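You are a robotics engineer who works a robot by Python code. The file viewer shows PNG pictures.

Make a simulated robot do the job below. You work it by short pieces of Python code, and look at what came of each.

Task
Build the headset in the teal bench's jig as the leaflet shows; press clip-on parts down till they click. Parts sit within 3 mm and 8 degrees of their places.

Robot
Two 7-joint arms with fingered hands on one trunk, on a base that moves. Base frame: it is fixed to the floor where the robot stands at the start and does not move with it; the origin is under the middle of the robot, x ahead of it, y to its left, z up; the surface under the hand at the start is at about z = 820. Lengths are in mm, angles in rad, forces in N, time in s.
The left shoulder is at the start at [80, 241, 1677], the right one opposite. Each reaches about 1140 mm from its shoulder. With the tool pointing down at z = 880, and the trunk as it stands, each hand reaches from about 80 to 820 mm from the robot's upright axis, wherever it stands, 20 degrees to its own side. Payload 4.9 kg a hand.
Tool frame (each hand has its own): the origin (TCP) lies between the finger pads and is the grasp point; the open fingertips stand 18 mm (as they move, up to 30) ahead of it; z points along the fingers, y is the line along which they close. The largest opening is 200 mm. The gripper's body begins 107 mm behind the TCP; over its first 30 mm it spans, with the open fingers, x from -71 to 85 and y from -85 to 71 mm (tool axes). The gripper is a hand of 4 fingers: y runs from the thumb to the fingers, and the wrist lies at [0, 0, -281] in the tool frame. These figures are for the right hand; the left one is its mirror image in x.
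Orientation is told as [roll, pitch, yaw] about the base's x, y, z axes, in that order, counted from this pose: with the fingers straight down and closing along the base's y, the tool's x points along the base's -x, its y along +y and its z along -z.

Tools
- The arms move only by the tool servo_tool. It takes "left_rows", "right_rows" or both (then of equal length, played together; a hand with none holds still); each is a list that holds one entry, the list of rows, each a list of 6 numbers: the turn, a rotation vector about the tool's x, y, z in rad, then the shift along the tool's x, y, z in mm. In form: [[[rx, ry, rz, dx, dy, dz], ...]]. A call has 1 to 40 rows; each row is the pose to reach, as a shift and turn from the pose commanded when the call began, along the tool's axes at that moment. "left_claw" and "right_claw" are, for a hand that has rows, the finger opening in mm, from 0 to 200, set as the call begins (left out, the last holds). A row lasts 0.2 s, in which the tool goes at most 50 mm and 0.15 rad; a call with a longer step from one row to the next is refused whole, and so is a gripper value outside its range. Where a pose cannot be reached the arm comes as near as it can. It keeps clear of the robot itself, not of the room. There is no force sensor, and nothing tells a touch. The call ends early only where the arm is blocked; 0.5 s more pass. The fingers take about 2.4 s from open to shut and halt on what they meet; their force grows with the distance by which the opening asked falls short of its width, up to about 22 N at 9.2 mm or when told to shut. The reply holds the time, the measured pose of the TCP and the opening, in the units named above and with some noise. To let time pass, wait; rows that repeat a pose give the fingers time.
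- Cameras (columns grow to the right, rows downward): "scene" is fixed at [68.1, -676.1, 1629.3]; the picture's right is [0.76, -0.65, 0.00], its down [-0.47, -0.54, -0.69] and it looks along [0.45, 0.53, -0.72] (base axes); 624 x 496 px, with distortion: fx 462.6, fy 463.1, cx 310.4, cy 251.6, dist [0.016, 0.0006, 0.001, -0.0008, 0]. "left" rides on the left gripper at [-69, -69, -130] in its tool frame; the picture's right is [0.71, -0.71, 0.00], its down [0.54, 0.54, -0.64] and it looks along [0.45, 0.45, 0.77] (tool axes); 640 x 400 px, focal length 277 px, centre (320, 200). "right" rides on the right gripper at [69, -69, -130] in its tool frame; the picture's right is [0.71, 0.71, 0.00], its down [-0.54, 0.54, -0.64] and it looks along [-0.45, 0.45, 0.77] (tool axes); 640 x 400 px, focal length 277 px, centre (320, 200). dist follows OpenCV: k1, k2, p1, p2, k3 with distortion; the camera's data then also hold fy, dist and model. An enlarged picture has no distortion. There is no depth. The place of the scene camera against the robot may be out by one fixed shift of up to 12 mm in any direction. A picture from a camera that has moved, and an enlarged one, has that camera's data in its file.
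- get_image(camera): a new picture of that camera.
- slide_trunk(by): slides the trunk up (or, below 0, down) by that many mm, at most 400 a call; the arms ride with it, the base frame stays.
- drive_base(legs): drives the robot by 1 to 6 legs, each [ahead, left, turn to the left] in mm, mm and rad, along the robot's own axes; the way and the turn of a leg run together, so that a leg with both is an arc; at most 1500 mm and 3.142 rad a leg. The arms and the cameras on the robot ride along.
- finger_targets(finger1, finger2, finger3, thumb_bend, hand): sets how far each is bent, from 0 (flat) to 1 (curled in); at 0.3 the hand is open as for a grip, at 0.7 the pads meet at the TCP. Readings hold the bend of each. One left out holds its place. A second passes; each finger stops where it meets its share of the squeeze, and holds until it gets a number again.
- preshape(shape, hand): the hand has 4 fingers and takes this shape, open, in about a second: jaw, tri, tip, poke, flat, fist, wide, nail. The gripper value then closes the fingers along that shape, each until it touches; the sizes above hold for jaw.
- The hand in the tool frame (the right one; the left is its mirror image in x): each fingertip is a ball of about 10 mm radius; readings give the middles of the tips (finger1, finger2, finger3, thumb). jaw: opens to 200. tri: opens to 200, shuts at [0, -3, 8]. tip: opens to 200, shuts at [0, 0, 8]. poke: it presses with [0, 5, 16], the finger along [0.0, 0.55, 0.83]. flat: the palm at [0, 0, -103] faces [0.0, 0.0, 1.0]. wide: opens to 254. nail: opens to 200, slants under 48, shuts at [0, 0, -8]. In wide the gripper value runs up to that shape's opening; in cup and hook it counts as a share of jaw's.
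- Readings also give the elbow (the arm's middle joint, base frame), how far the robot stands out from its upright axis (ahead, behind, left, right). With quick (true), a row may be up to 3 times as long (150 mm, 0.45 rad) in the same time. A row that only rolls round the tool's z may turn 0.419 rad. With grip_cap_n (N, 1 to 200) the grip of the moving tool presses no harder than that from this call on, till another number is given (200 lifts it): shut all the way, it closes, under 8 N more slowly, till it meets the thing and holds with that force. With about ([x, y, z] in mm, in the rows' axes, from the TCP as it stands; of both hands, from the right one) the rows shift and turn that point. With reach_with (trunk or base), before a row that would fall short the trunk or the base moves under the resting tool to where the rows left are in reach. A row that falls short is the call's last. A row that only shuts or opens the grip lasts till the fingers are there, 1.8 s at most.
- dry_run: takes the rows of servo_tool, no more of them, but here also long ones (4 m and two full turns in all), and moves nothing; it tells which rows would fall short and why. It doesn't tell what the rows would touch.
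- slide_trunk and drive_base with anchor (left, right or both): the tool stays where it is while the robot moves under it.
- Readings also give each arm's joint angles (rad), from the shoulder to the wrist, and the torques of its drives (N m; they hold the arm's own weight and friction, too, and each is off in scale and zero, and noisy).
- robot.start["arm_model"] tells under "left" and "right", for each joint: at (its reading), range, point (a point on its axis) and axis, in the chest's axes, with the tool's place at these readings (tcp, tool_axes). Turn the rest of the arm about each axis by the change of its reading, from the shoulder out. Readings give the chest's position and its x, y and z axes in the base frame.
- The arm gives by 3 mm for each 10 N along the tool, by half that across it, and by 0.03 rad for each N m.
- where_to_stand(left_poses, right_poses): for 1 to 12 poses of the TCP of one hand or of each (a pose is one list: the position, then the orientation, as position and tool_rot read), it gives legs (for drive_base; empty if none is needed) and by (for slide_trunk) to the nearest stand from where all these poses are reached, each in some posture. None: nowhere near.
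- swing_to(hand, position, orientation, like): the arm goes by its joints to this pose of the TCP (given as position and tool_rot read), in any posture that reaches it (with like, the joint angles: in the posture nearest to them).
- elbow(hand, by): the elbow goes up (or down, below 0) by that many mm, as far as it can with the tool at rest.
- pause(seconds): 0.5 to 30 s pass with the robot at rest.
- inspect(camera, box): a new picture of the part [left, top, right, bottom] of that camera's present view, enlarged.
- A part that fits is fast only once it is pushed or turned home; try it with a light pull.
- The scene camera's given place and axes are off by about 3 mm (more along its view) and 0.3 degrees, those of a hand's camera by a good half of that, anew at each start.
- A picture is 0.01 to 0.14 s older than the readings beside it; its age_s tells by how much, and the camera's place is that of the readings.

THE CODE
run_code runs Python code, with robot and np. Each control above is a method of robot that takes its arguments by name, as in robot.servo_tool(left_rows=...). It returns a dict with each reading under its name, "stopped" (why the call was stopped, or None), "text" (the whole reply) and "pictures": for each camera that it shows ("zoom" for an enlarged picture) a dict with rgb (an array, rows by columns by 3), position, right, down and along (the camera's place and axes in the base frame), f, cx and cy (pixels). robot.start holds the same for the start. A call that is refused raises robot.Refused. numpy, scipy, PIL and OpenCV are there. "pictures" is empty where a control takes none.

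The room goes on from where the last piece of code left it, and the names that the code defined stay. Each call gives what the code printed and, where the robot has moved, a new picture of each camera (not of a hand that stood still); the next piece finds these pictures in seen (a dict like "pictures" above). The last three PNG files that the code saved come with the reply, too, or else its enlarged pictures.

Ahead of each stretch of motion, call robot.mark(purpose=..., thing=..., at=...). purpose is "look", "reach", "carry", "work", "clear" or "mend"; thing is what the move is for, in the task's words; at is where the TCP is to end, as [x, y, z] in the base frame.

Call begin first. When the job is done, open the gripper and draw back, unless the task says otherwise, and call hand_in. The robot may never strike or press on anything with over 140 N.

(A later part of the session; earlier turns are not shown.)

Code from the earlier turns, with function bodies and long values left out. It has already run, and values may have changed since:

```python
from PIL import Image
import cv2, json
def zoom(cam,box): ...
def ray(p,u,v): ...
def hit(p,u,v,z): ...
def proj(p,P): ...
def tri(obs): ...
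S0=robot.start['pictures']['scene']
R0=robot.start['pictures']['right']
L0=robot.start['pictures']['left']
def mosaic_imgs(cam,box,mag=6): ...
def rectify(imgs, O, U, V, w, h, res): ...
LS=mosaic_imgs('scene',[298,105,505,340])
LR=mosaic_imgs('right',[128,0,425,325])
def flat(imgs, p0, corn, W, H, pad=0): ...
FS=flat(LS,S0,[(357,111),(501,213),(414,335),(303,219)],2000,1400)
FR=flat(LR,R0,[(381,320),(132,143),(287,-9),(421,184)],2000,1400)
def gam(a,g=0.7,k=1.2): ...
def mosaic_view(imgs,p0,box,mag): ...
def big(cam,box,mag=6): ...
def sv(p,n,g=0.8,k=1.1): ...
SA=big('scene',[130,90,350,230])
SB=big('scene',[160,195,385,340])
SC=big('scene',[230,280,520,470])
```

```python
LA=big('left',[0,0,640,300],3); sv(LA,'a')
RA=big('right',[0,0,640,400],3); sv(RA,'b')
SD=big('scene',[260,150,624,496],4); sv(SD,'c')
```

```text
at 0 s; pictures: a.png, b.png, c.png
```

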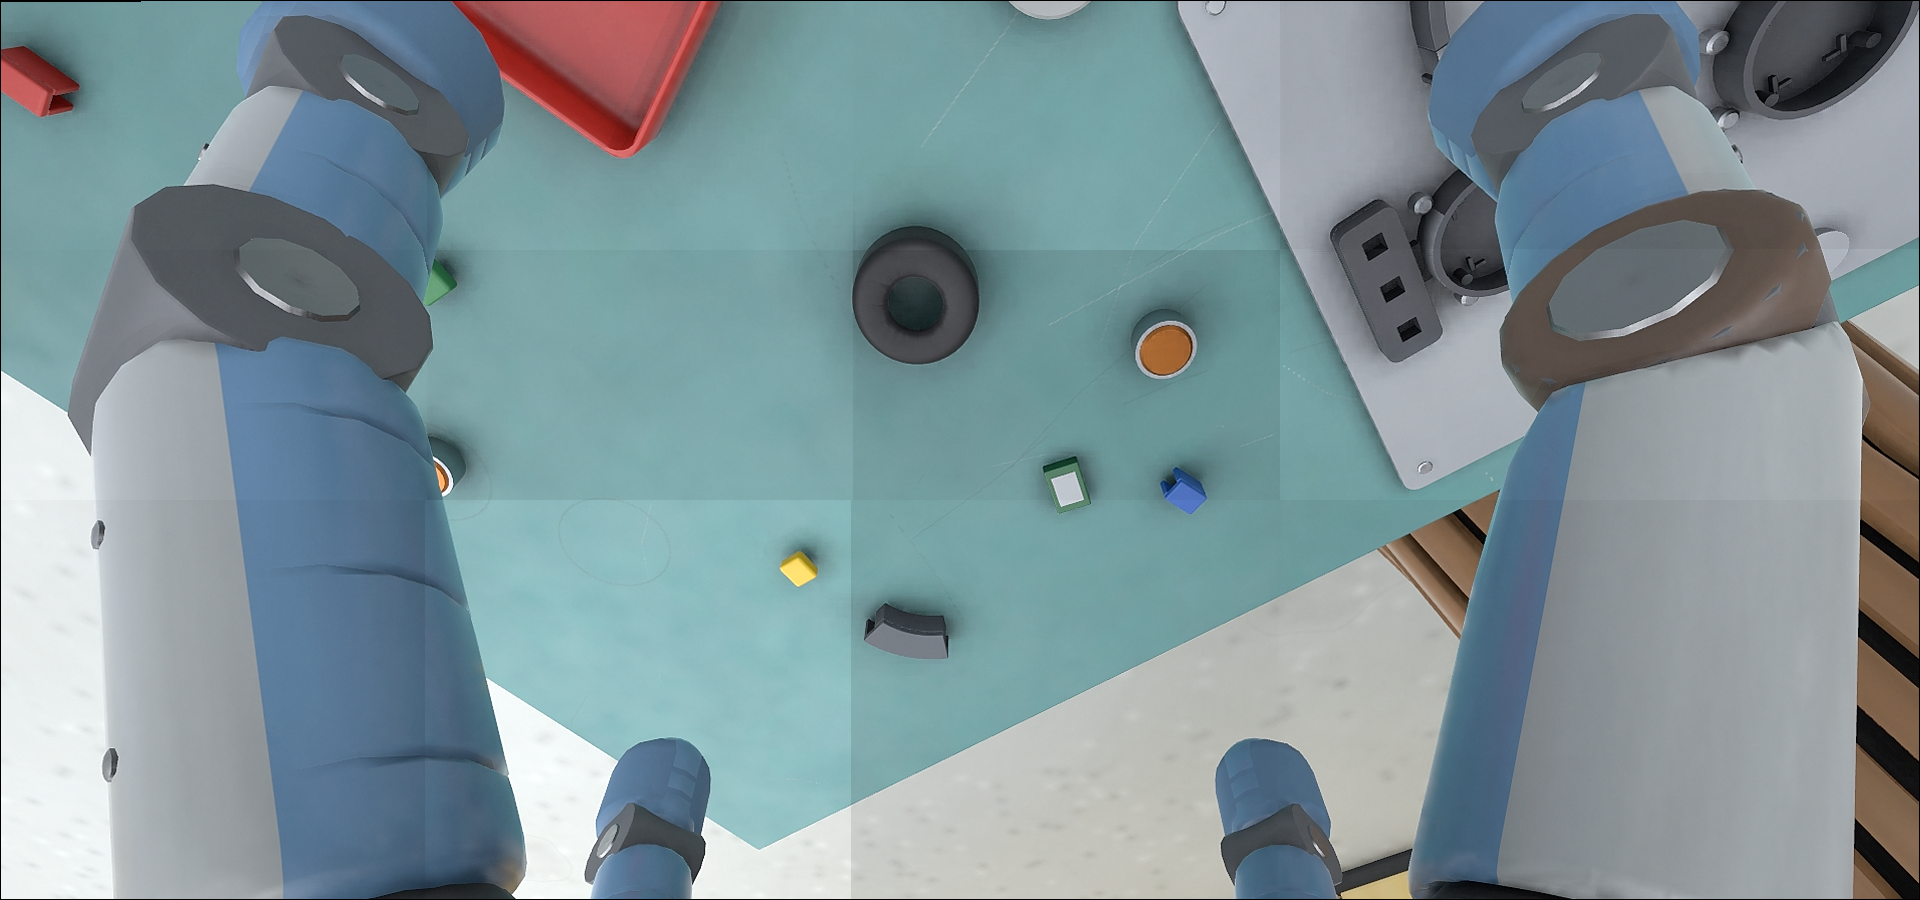

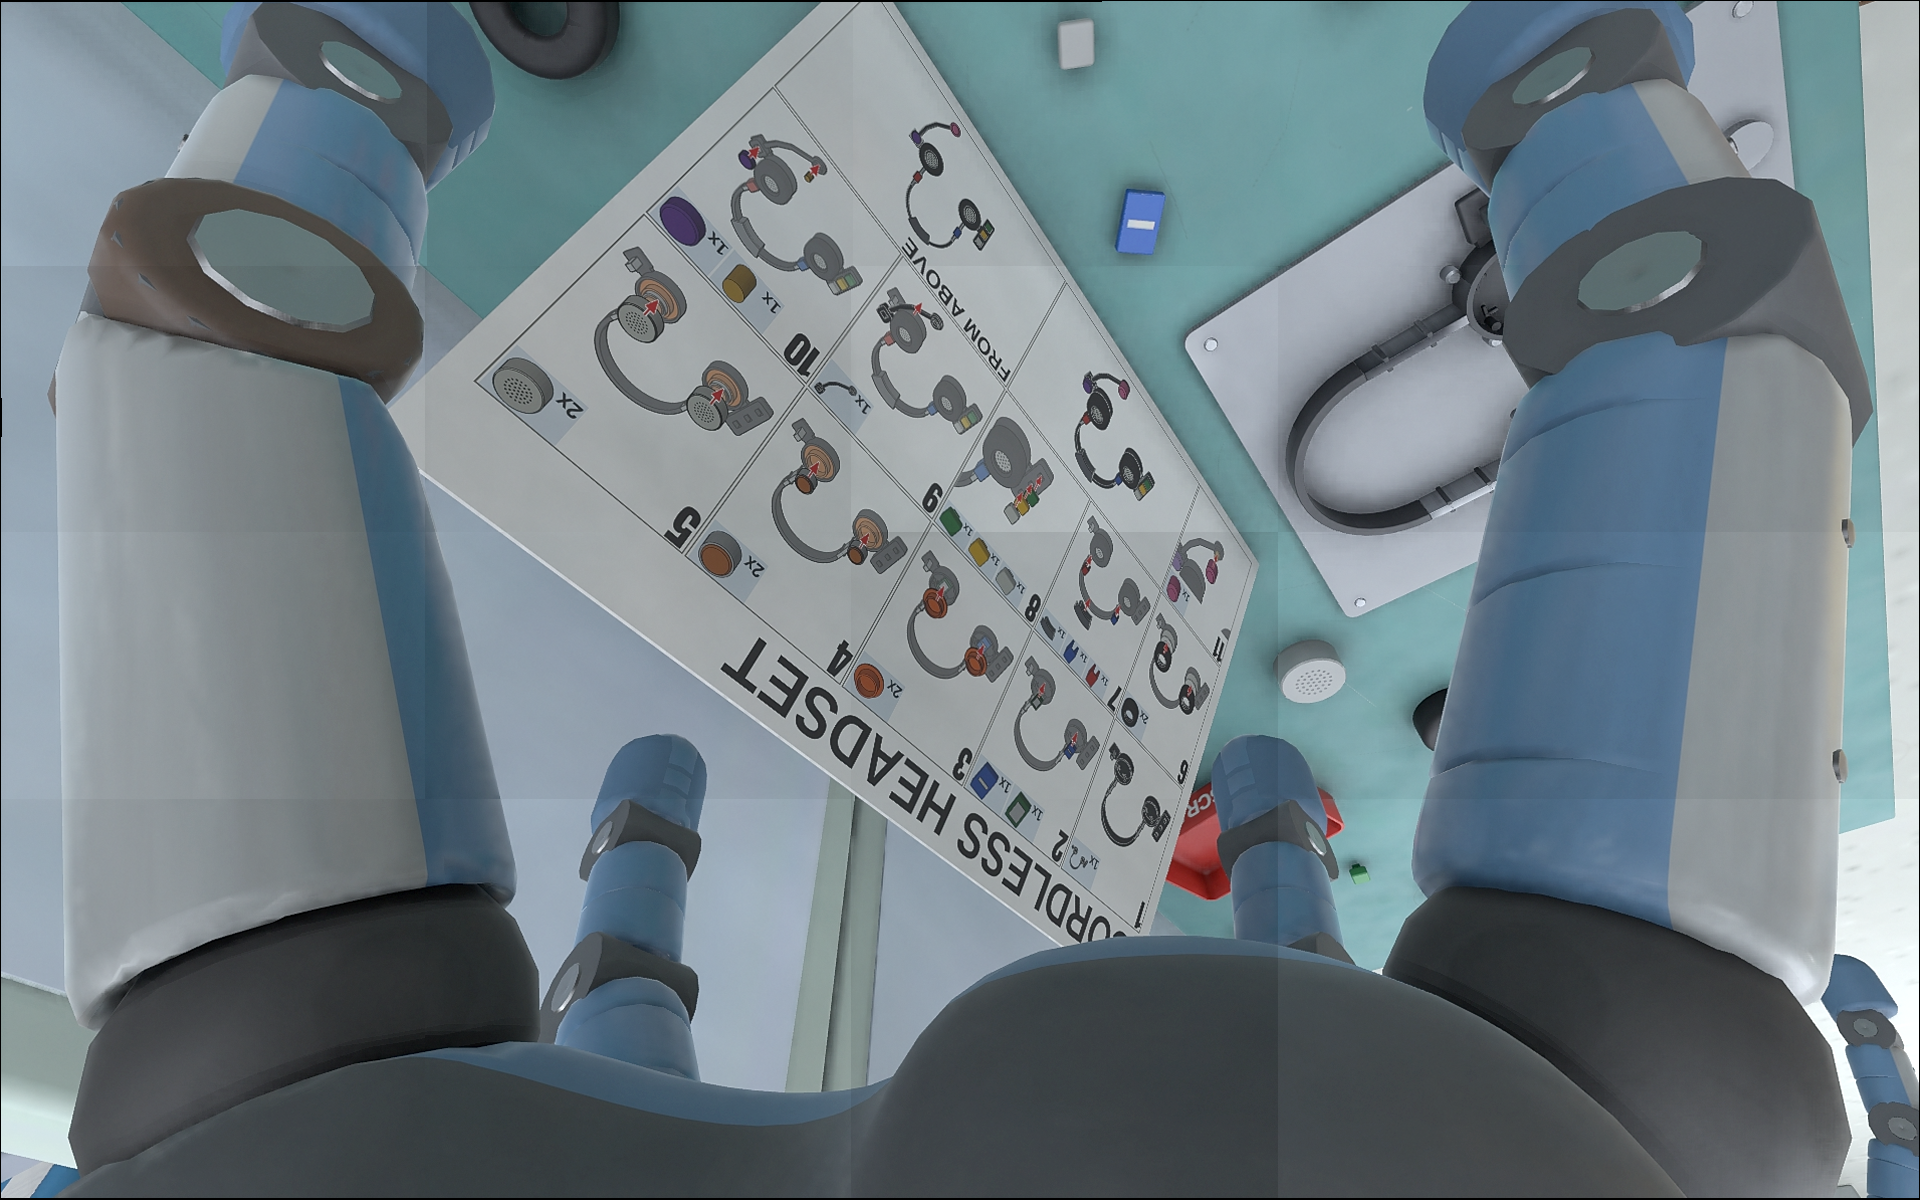

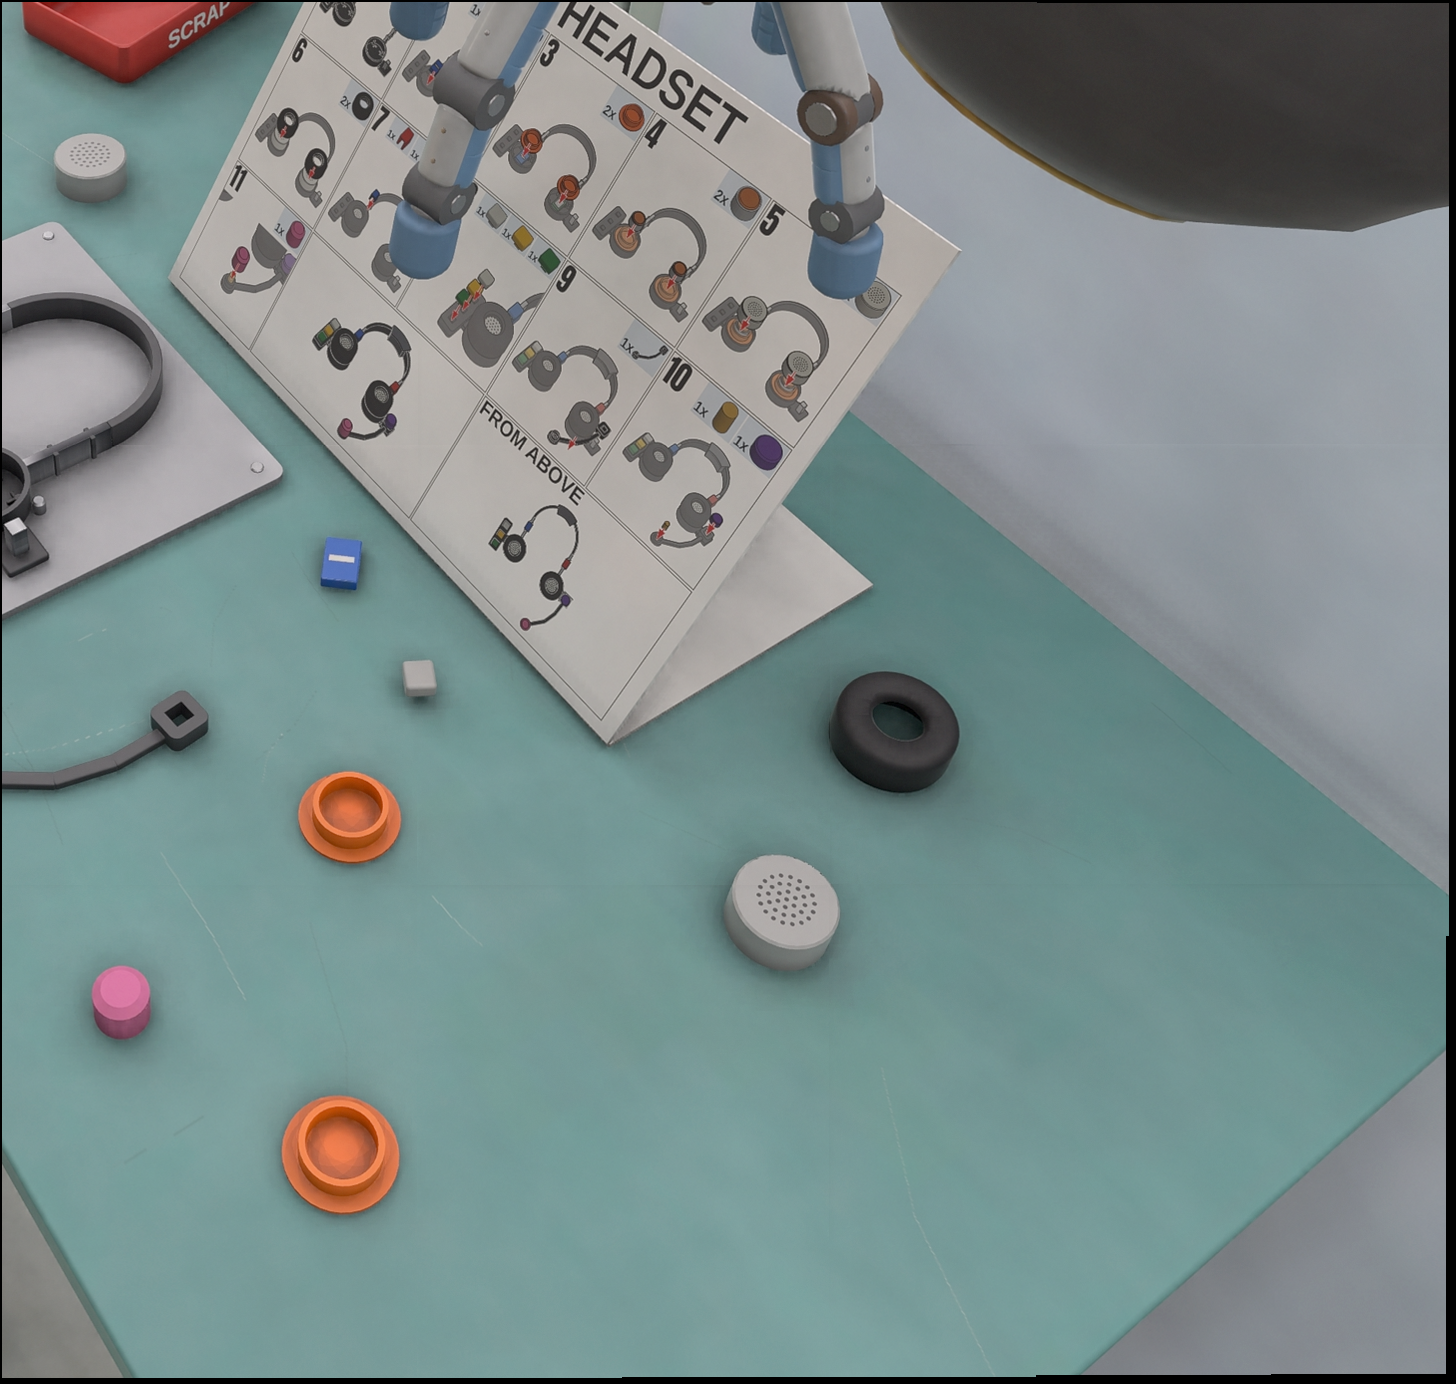

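```python
LB=big('left',[250,0,530,230],6); sv(LB,'a')
RB=big('right',[340,0,620,240],6); sv(RB,'b')
print(json.dumps(robot.start['arm_model'],default=lambda o:np.array(o).tolist()))
```

```text
{"left": {"at": [-0.00628, 0.23161, -0.04817, 1.76051, 0.01222, -1.98898, 1.62874], "range": [[-1.8675, 1.8675], [-1.15192, 2.16421], [-2.56563, 2.56563], [0.03491, 2.56563], [-2.86234, 2.86234], [-2.00713, 2.00713], [-3.00197, 3.00197]], "point": [[73.0, 243.3, 110.4], [73.4, 243.1, 0.1], [104.7, 242.8, -130.3], [218.0, 239.7, -425.1], [355.2, 232.2, -408.3], [610.5, 217.5, -292.5], [611.0, 217.4, -362.5]], "axis": [[-0.0039, 0.0013, 1.0], [-0.0063, -1.0, 0.0013], [-0.2334, 0.0027, 0.9724], [-0.0531, -0.9985, -0.01], [-0.9095, 0.0524, -0.4124], [-0.0581, -0.9983, 0.0012], [-0.0068, 0.0016, 1.0]], "slides": [false, false, false, false, false, false, false], "tcp": [612.4, 217.1, -573.2], "tool_axes": [[-1.0, 0.0001, -0.0068], [0.0001, 1.0, -0.0016], [0.0068, -0.0016, -1.0]]}, "right": {"at": [1.11631, 1.23534, -1.85633, 1.89525, 1.15593, -1.42209, -0.71105], "range": [[-1.8675, 1.8675], [-1.15192, 2.16421], [-2.56563, 2.56563], [0.03491, 2.56563], [-2.86234, 2.86234], [-2.00713, 2.00713], [-3.00197, 3.00197]], "point": [[73.0, -238.6, 111.1], [73.4, -238.8, 0.8], [129.2, -352.6, -43.0], [293.4, -597.5, -156.1], [406.0, -525.3, -191.6], [587.6, -315.2, -232.5], [588.0, -315.3, -302.5]], "axis": [[0.0039, -0.0013, -1.0], [-0.8985, -0.439, -0.003], [0.4158, -0.8489, -0.3264], [0.3882, -0.1589, 0.9078], [0.6469, 0.7485, -0.1456], [0.7571, -0.6532, 0.0059], [0.0061, -0.0019, -1.0]], "slides": [false, false, false, false, false, false, false], "tcp": [589.3, -315.7, -513.2], "tool_axes": [[-1.0, 0.0007, -0.0061], [0.0007, 1.0, -0.0019], [0.0061, -0.0019, -1.0]]}}
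at 0 s; pictures: a.png, b.png
```

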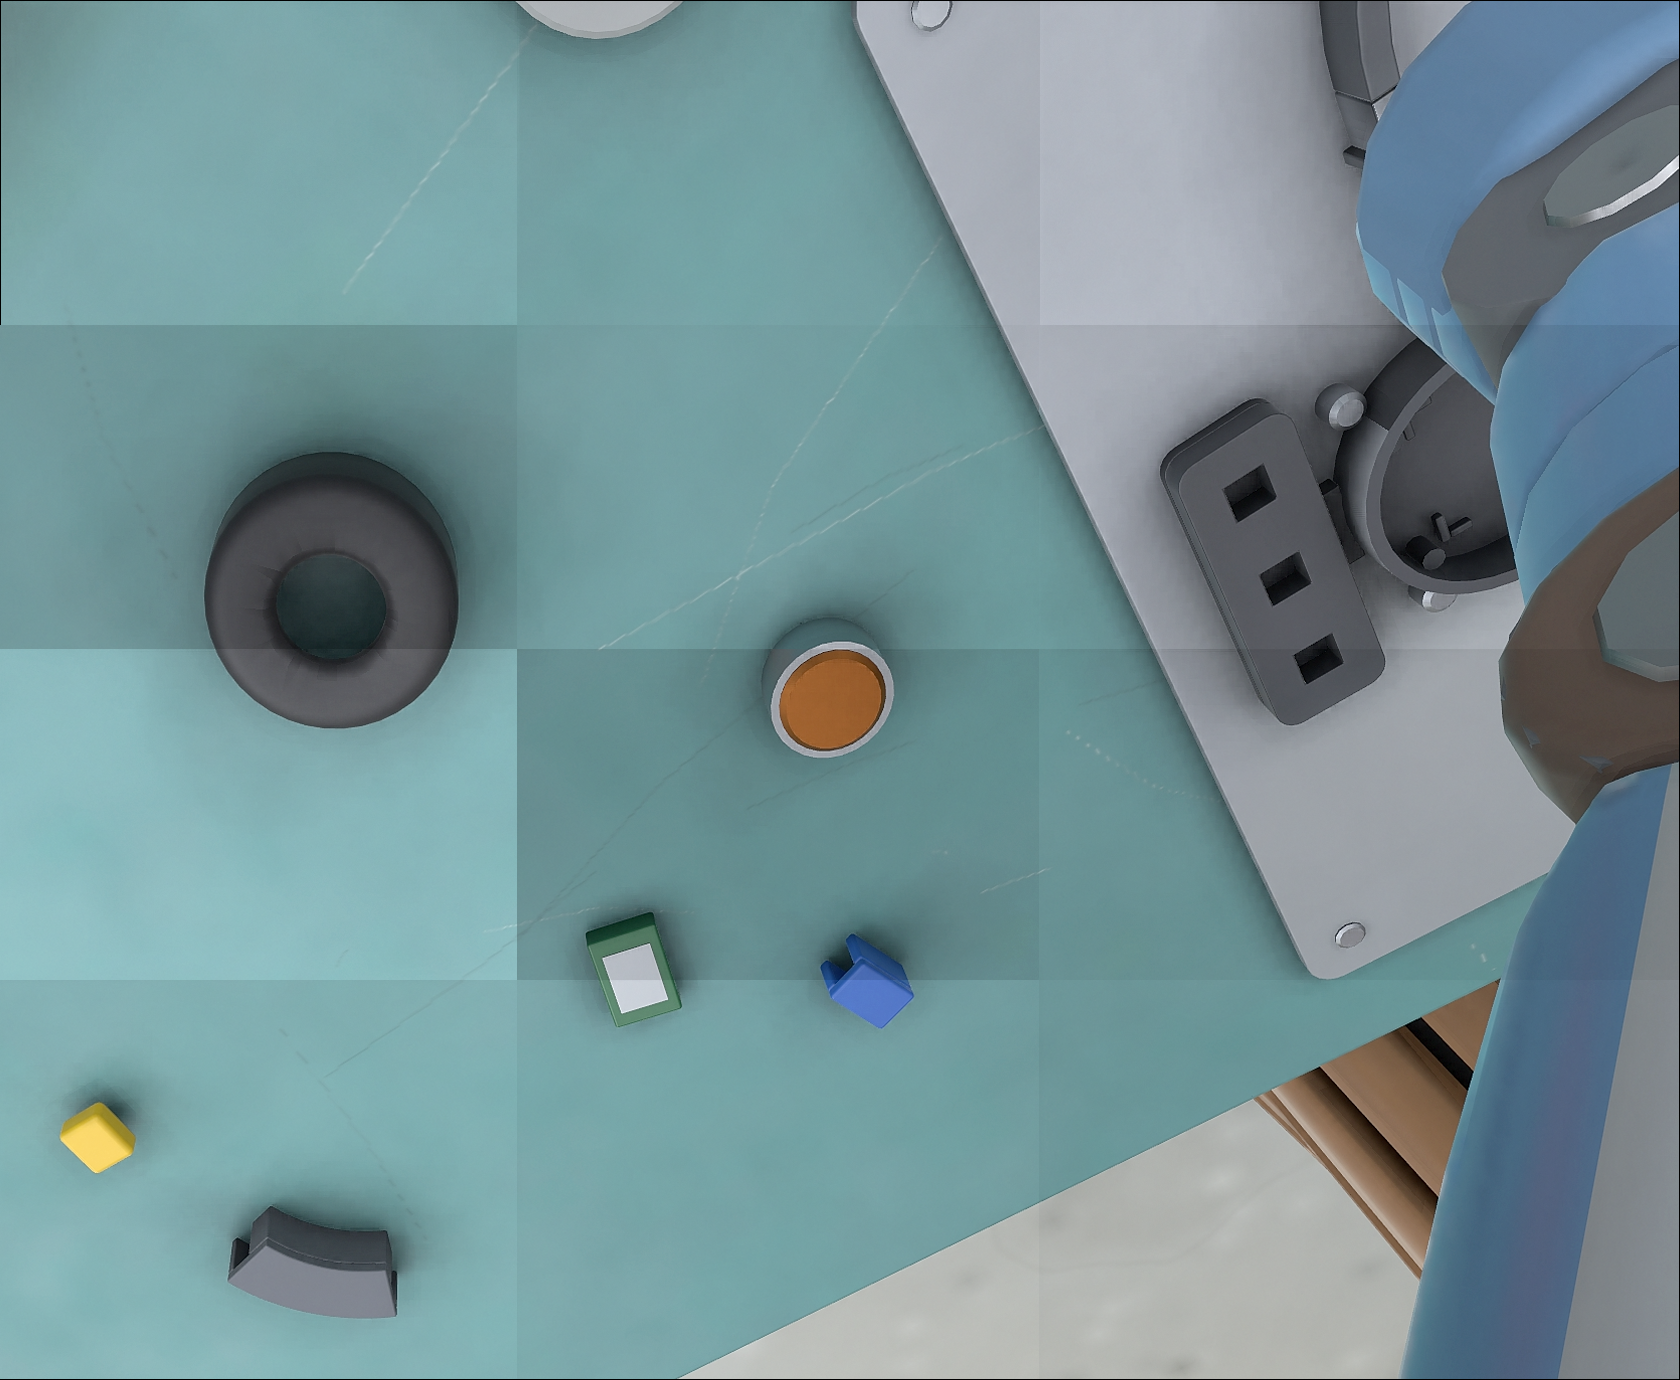

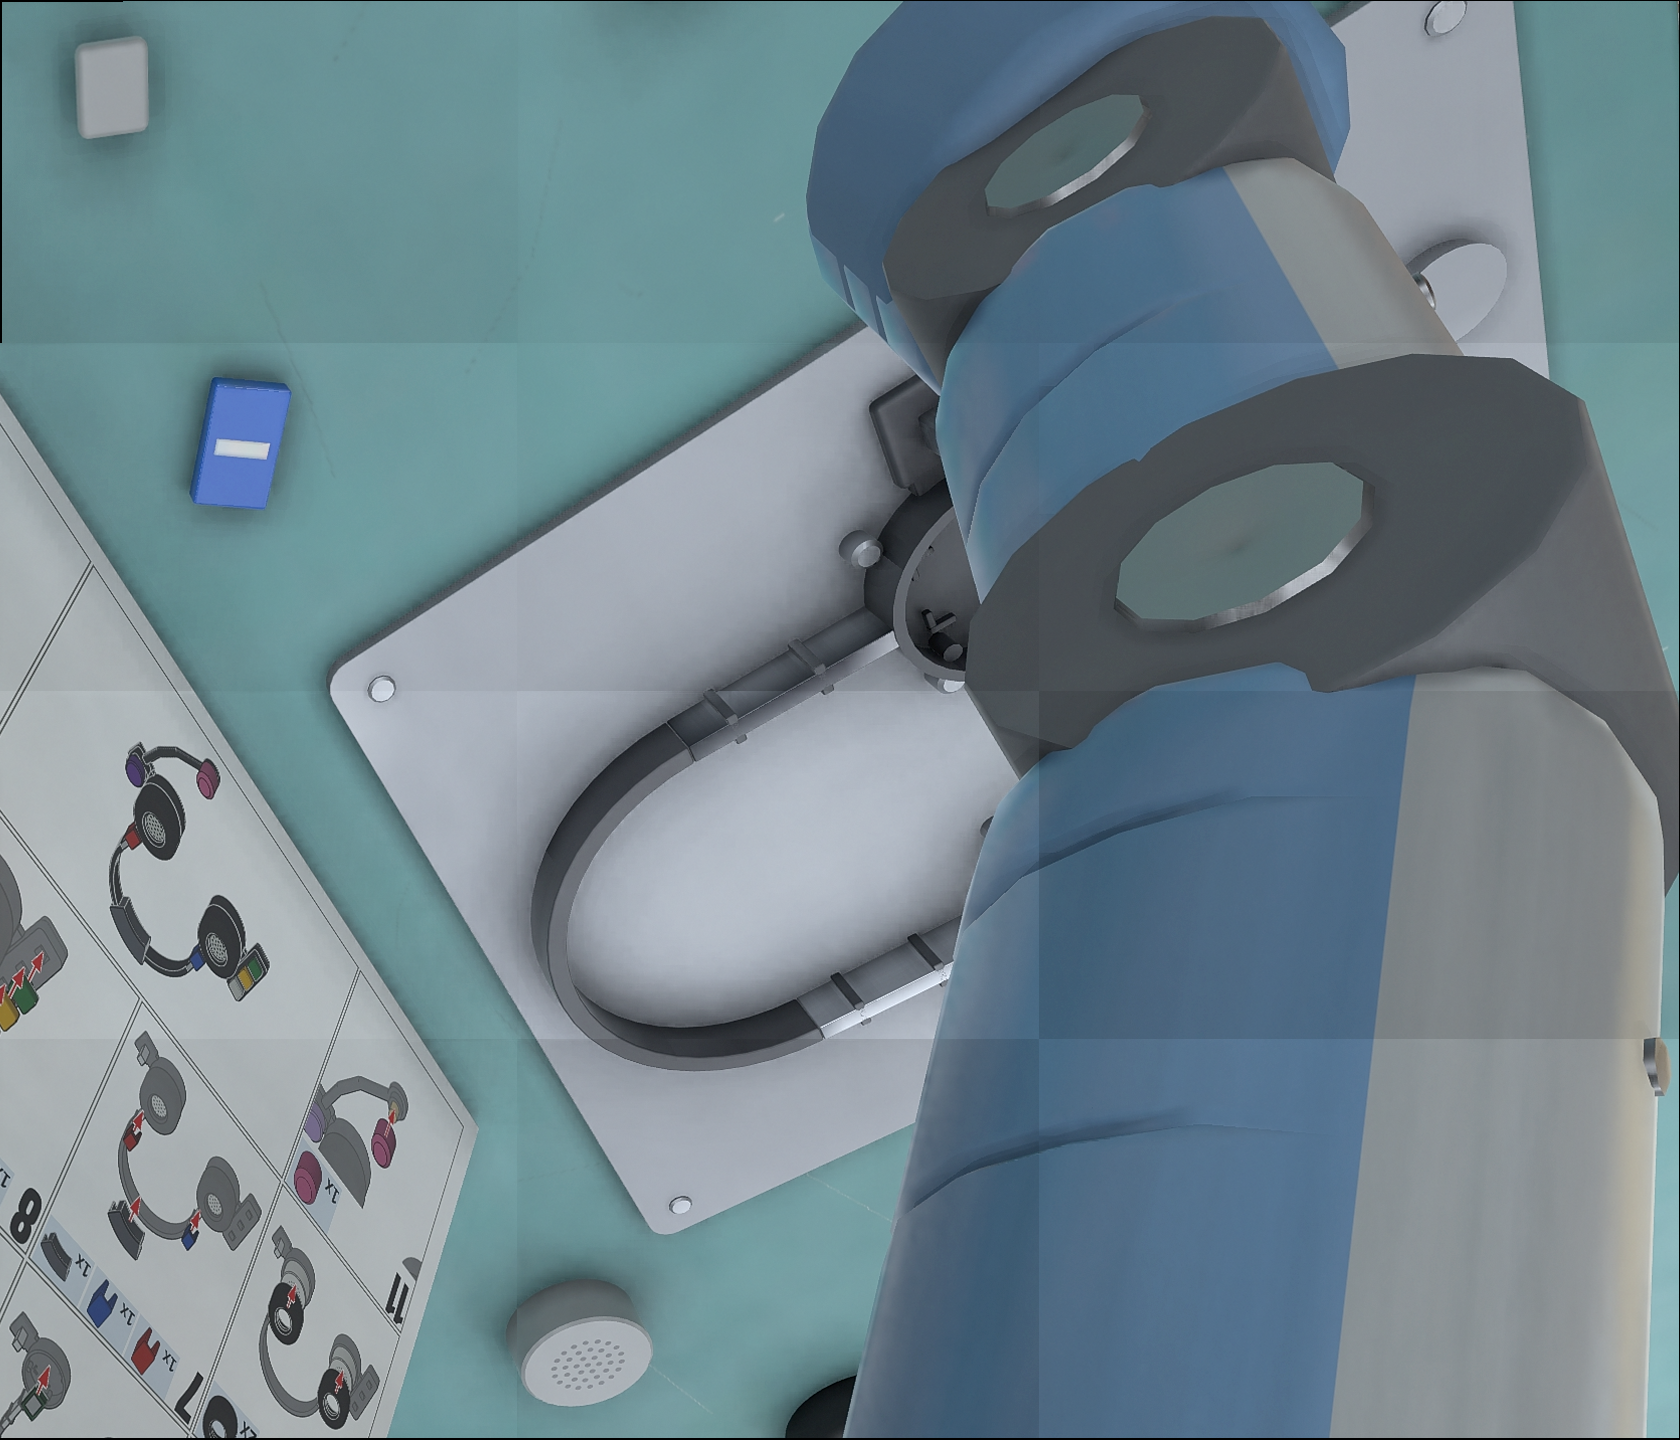

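```python
from scipy.optimize import least_squares
from scipy.spatial.transform import Rotation as Rot
def adj(p,x):
    q=dict(p); R=Rot.from_rotvec(x[3:6]).as_matrix()
    q['position']=p['position']+x[:3]
    for k in('right','down','along'): q[k]=R@p[k]
    return q
print(LB['position'],L0['position'],RB['position'],R0['position'])
F={'A':[('s',SB,99,318),('l',LB,1351,935)],
'B':[('s',SB,672,82.5),('l',LB,933,12),('r',RB,681,1205)],
'C':[('s',SB,985.5,430),('r',RB,382,688)],
'D':[('s',SB,359.5,735.5),('r',RB,1446,17)],
'bat':[('s',SB,1112,568.5),('r',RB,242,449)],
'gr1':[('s',SA,915,591),('r',RB,588,1364)],
'dr1':[('s',SA,537.5,678),('l',LB,833,701)],
'brd':[('s',SA,369,630),('l',LB,635,978)],
'yel':[('s',SA,337,411),('l',LB,98,1141)],
'h1':[('s',SB,430,188),('l',LB,1250,493)],
'h2':[('s',SB,377,210),('l',LB,1285,578)],
'h3':[('s',SB,323.5,232),('l',LB,1318,660)],
'peg':[('s',SB,659,482),('r',RB,866,554)],
'gry':[('s',SB,1228,742),('r',RB,112,86)],
'scr':[('s',SA,779,556),('l',LB,344,293)],
'TR':[('s',SD,960,250),('r',RA,391,443)],
'BL':[('s',SB,853,147),('r',RB,478,1131)],
}
del F['TR']
names=list(F)
def res(x):
    c={'s':x[0:6],'l':x[6:12],'r':x[12:18]}; out=[]
    Ps={}
    for i,n in enumerate(names):
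        P=x[18+3*i:21+3*i];Ps[n]=P
        for k,p,u,v in F[n]: out+=list((proj(adj(p,c[k]),P)-[u,v])/1.5)
    out+=list(x[0:3]/8)+list(x[3:6]/0.005)+list(x[6:9]/1.5)+list(x[9:12]/0.003)+list(x[12:15]/1.5)+list(x[15:18]/0.003)
    for g in(['A','B','C','D'],['h1','h2','h3']):
        zs=np.array([Ps[n][2] for n in g]); out+=list((zs-zs.mean())/0.1)
    return np.array(out)
x0=np.concatenate([np.zeros(18)]+[tri([o[1:] for o in F[n]])[0] for n in names])
s=least_squares(res,x0,x_scale=np.array(([1]*3+[.002]*3)*3+[1]*(3*len(names))))
np.set_printoptions(precision=3,suppress=True,linewidth=150)
print(s.x[:18].reshape(3,6),s.cost)
for i,n in enumerate(names): print(n,s.x[18+3*i:21+3*i].round(1))
print(s.fun.round(1))
CS=s.x[:6].copy()
```

```text
[ 689.8  144.4 1229.2] [ 689.8  144.4 1229.2] [ 531.  -389.1 1286.2] [ 531.  -389.1 1286.2]
[[ 2.983  3.715 -5.767 -0.001  0.004  0.001]
 [ 1.148 -0.024  0.33   0.    -0.002 -0.   ]
 [-1.253 -0.106 -0.127 -0.     0.002  0.003]] 5.82292952475724
A [334.1 132.1 822.9]
B [596.6  94.8 823. ]
C [ 563.2 -147.7  823. ]
D [ 300.8 -110.4  822.9]
bat [ 552.1 -229.8  824.4]
gr1 [658.8 127.7 838.1]
dr1 [498.9 192.8 834.4]
brd [465.8 283.6 823.1]
yel [539.7 436.7 827.4]
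h1 [472.3  96.1 834.9]
h2 [448.4  99.6 834.9]
h3 [424.2 103.2 834.9]
peg [448.5 -90.7 830. ]
gry [ 525.1 -316.3  831. ]
scr [644.5 215.8 814.2]
BL [631.1  13.2 821.4]
[-0.3 -0.3  0.1 -0.2  0.3  0.3 -0.1 -0.1  0.5  0.  -0.2  0.7 -0.1  0.4  0.1 -0.3  0.  -0.1 -0.3 -0.2 -0.3 -0.1  0.1  0.5  0.1  0.4 -0.1 -0.   0.
 -0.  -0.  -0.   0.  -0.   0.3  0.2 -0.   0.2  0.6  0.3 -0.   0.3  0.6 -0.   0.1  0.4 -0.2  0.  -0.  -0.1 -0.1 -0.1 -0.1 -0.1  0.6  0.2  0.4  0.1
 -0.8 -0.1 -0.  -0.3 -0.5 -1.  -0.5 -0.8  0.4  0.5 -0.7 -0.2  0.8  0.3  0.8 -0.   0.2  0.1 -0.6 -0.2 -0.8 -0.1 -0.1 -0.   0.8  0.9 -0.   0.   0.1
 -0.   0.  -0.   0. ]
at 0 s; pictures: none, as the robot has not moved
```

```python
CL=s.x[6:12].copy();CR=s.x[12:18].copy()
Pts={n:s.x[18+3*i:21+3*i].copy() for i,n in enumerate(names)}
SAc,SBc,SCc,SDc=[adj(p,CS) for p in(SA,SB,SC,SD)]
LBc=adj(LB,CL);RBc=adj(RB,CR);LAc=adj(LA,CL);RAc=adj(RA,CR)
JO=np.mean([Pts[n] for n in'ABCD'],0)
d=Pts['B']-Pts['A']+Pts['C']-Pts['D']; JA=np.arctan2(d[1],d[0]); print(JO,np.degrees(JA))
def J(x,y,z): return np.array([JO[0]+x*np.cos(JA)-y*np.sin(JA),JO[1]+x*np.sin(JA)+y*np.cos(JA),z])
def toJ(P):
    d=P[:2]-JO[:2]; return np.array([d[0]*np.cos(JA)+d[1]*np.sin(JA),-d[0]*np.sin(JA)+d[1]*np.cos(JA),P[2]])
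for n in Pts: print(n,toJ(Pts[n]).round(1))
def crop(p,box,k):
    a=p['rgb'][box[1]:box[3],box[0]:box[2]]
    q=dict(p); q['rgb']=cv2.resize(a,None,fx=k,fy=k,interpolation=cv2.INTER_CUBIC)
    q['f']=p['f']*k;q['cx']=(p['cx']-box[0])*k;q['cy']=(p['cy']-box[1])*k
    return q
C1=crop(SBc,[270,140,650,380],4); sv(C1,'a',0.6,1.2)
C2=crop(SBc,[470,340,800,610],4); sv(C2,'b',0.6,1.2)
LC=adj(big('left',[520,0,640,70],6),CL); LC=crop(LC,[0,0,720,420],2); sv(LC,'c',0.6,1.2)
```

```text
[448.684  -7.813 822.951] -8.083875361867552
A [-133.1  122.4  822.9]
B [132.1 122.4 823. ]
C [ 133.1 -122.4  823. ]
D [-132.  -122.4  822.9]
bat [ 133.6 -205.2  824.4]
gr1 [188.9 163.7 838.1]
dr1 [ 21.5 205.7 834.4]
brd [-24.1 290.9 823.1]
yel [ 27.6 452.9 827.4]
h1 [  8.7 106.2 834.9]
h2 [-15.4 106.3 834.9]
h3 [-39.8 106.5 834.9]
peg [ 11.5 -82.1 830. ]
gry [ 119.1 -294.7  831. ]
scr [162.4 248.9 814.2]
BL [177.6  46.5 821.4]
at 0 s; pictures: a.png, b.png, c.png
```

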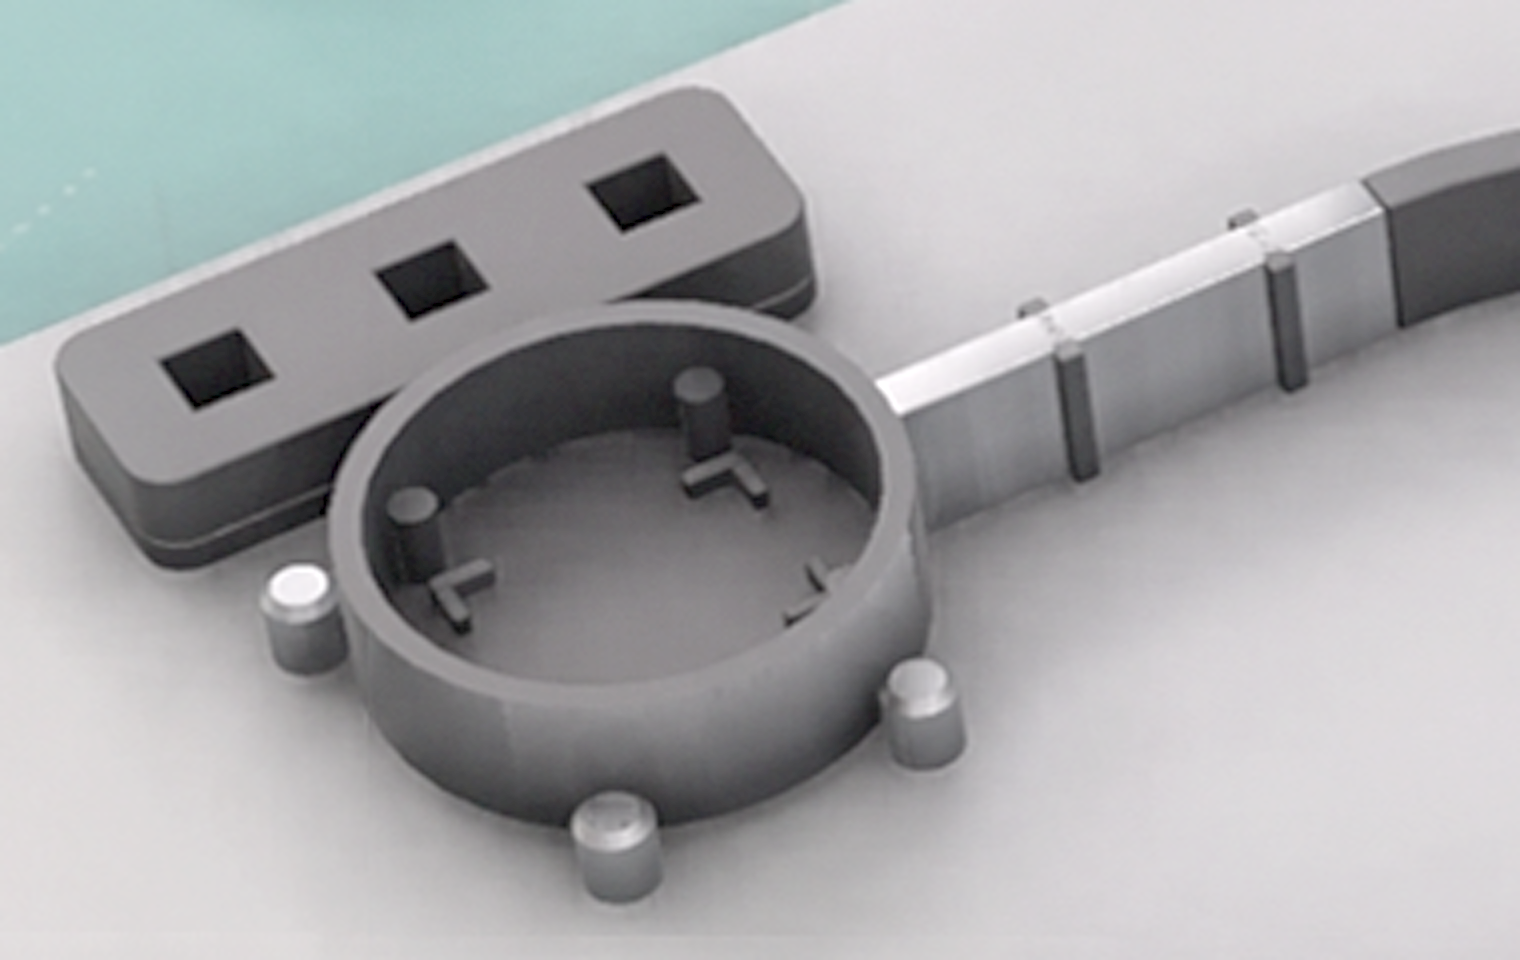

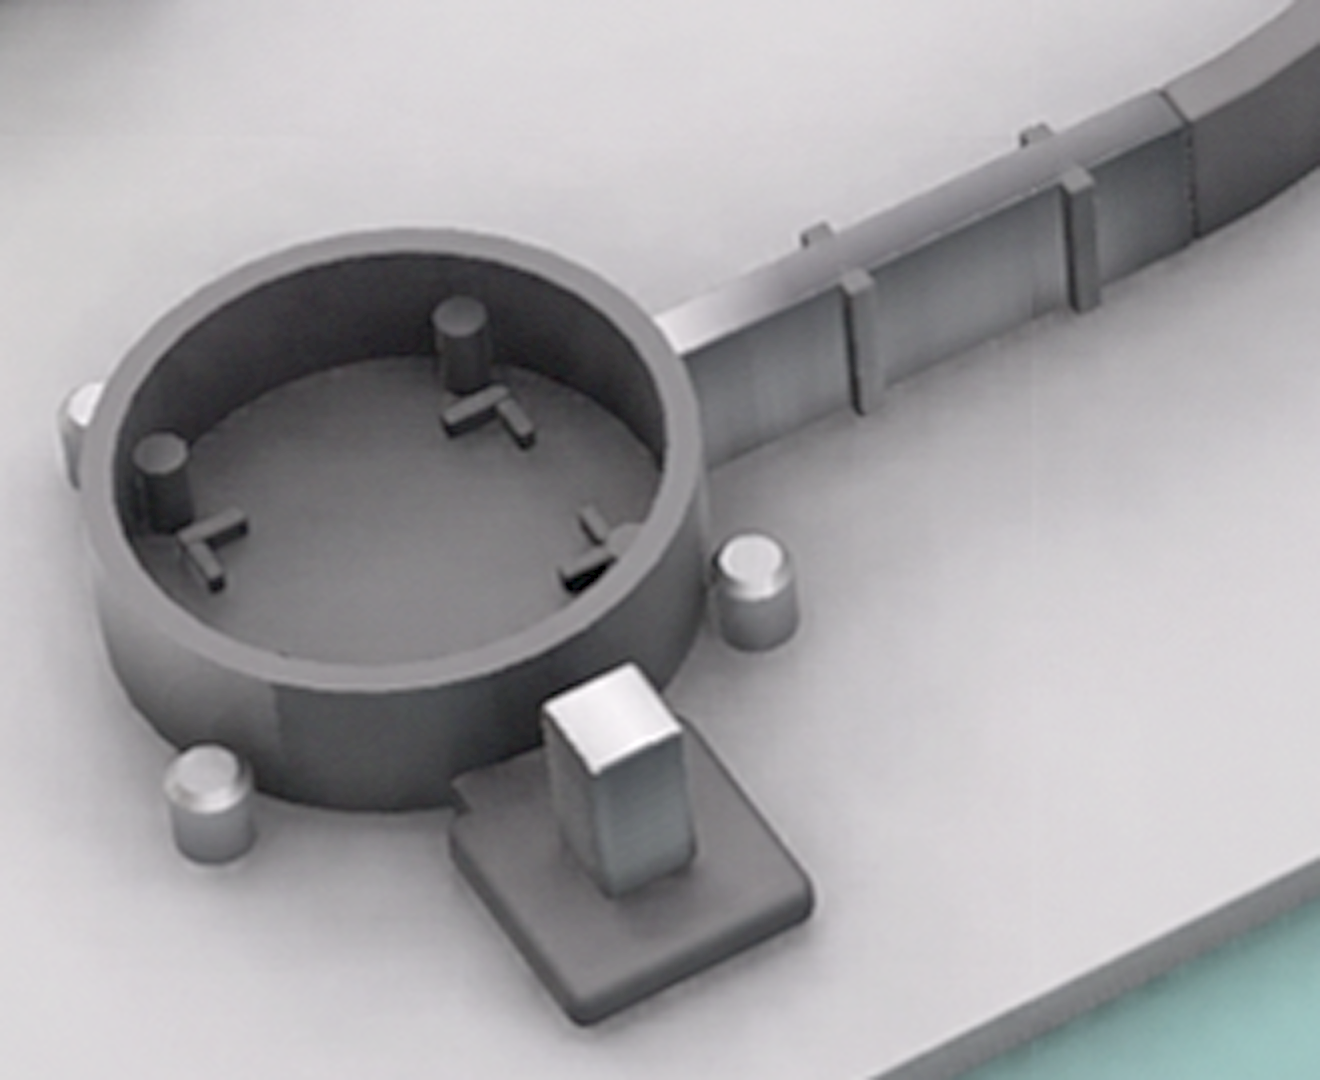

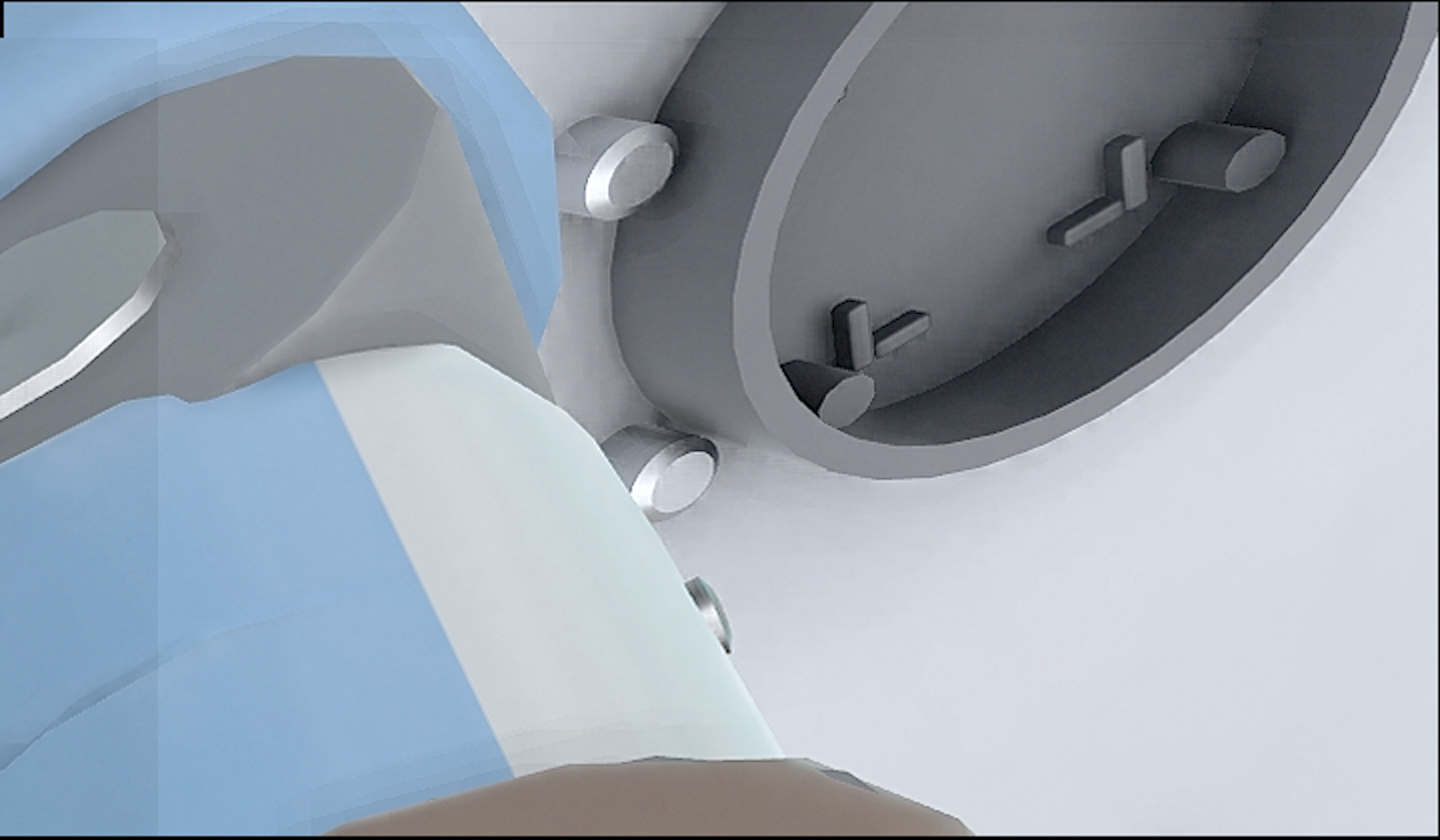

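```python
from scipy.ndimage import map_coordinates, gaussian_filter
def circ(c,r,n=120,a0=0,a1=2*np.pi):
    a=np.linspace(a0,a1,n,endpoint=False); return np.array(c)+np.stack([r*np.cos(a),r*np.sin(a),0*a],1)
def rect(c,l,w,ang,n=20):
    ex=np.array([np.cos(ang),np.sin(ang),0]);ey=np.array([-np.sin(ang),np.cos(ang),0])
    K=[np.array(c)+sx*l/2*ex+sy*w/2*ey for sx,sy in((1,1),(-1,1),(-1,-1),(1,-1))]
    return np.concatenate([np.linspace(K[i],K[(i+1)%4],n,endpoint=False) for i in range(4)])
def draw(p,curves,name=None,g=0.7,k=1.15,cols=None):
    im=gam(p['rgb'],g,k).copy()
    cols=cols or [(255,0,0),(0,255,0),(255,255,0),(0,255,255),(255,0,255),(255,128,0)]
    for i,c in enumerate(curves):
        for u,v in proj(p,np.atleast_2d(c)):
            if abs(u)<1e4 and abs(v)<1e4: cv2.circle(im,(int((u-.5)*16),int((v-.5)*16)),20,cols[i%len(cols)],-1,cv2.LINE_AA,4)
    if name: Image.fromarray(im).save(name+'.png')
    return im
def edgefit(imgs,model,x0,free=None,searches=(8,5,3,2),sig=1.0,thr=3):
    # model(x)-> list of (N,3) curves ; fits to strongest nearby edges
    x=np.array(x0,float); free=list(range(len(x))) if free is None else free
    G=[np.stack([gaussian_filter(gam(p['rgb'],0.6,1.0)[...,c].astype(float),sig) for c in range(3)],-1) for p in imgs]
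    for S in searches:
        data=[]
        for p,g in zip(imgs,G):
            for ci,c in enumerate(model(x)):
                uv=proj(p,c); t=np.gradient(uv,axis=0); t/=np.linalg.norm(t,axis=1)[:,None]+1e-9; n=np.stack([-t[:,1],t[:,0]],1)
                ss=np.arange(-S-1,S+1.01,.25); q=uv[:,None]+n[:,None]*ss[None,:,None]-.5
                pr=np.stack([map_coordinates(g[...,c_],[q[...,1],q[...,0]],order=1,mode='nearest') for c_ in range(3)],-1)
                d=np.linalg.norm(pr[:,8:]-pr[:,:-8],axis=-1)/2; sm=ss[4:-4]
                j=np.argmax(d*np.exp(-(sm/(1.5*S))**2),1); st=d[np.arange(len(j)),j]
                H,W=g.shape[:2]
                ok=(st>thr)&(j>0)&(j<len(sm)-1)&(uv[:,0]>3)&(uv[:,0]<W-3)&(uv[:,1]>3)&(uv[:,1]<H-3)
                data.append((p,ci,ok,uv+n*sm[j][:,None],n))
        def f(y):
            xx=x.copy();xx[free]=y; cs=model(xx)
            return np.concatenate([((proj(p,cs[ci])-e)*n).sum(1)[ok] for p,ci,ok,e,n in data])
        r=least_squares(f,x[free],loss='cauchy',f_scale=max(.4,S/5)); x[free]=r.x
    return x,(round(float(np.median(abs(r.fun))),2),int((abs(r.fun)<1).sum()),len(r.fun))
def near(p,P,mm=40,k=2):
    u,v=proj(p,P); s=p['f']*mm/((P-p['position'])@p['along'])
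    H,W=p['rgb'].shape[:2]
    return crop(p,[int(max(0,u-s)),int(max(0,v-s)),int(min(W,u+s)),int(min(H,v+s))],k)
def mj(*o):
    X,e=tri(o); return toJ(X).round(1),e
print('postL',mj((C2,161,453),(LC,1255,160)), mj((C2,461,316),(LC,846,399)))
print('cupL', toJ(hit(C1,623,502,839)),'cupR',toJ(hit(C2,391,460,839)))
m=lambda x:[circ(x[:3],x[3]),circ(x[:3],x[4])]
LC1=adj(big('left',[520,0,640,70],6),CL)
xr,e=edgefit([SBc,LC1,RBc],m,list(hit(C2,391,460,839))+[27.5,24.7]);print(toJ(xr[:3]),xr,e)
xl,e=edgefit([SBc,LBc],m,list(hit(C1,623,502,839))+[27.5,24.7]);print(toJ(xl[:3]),xl,e)
draw(C2,m(xr),'a');draw(LC,m(xr),'b');draw(near(LBc,xl[:3]),m(xl),'c');
```

```text
postL (array([-29.3, -63.4, 852.1]), [8.8, 8.8]) (array([-12.3, -43.3, 846.5]), [13.0, 13.0])
cupL [-14.549  62.149 839.   ] cupR [-14.237 -58.905 839.   ]
[-14.552 -59.538 840.344] [425.905 -64.712 840.344  28.96   25.889] (0.26, 349, 380)
[-14.624  61.837 839.3  ] [442.901  55.466 839.3    25.999  25.997] (0.08, 282, 306)
at 0 s; pictures: a.png, b.png, c.png
```

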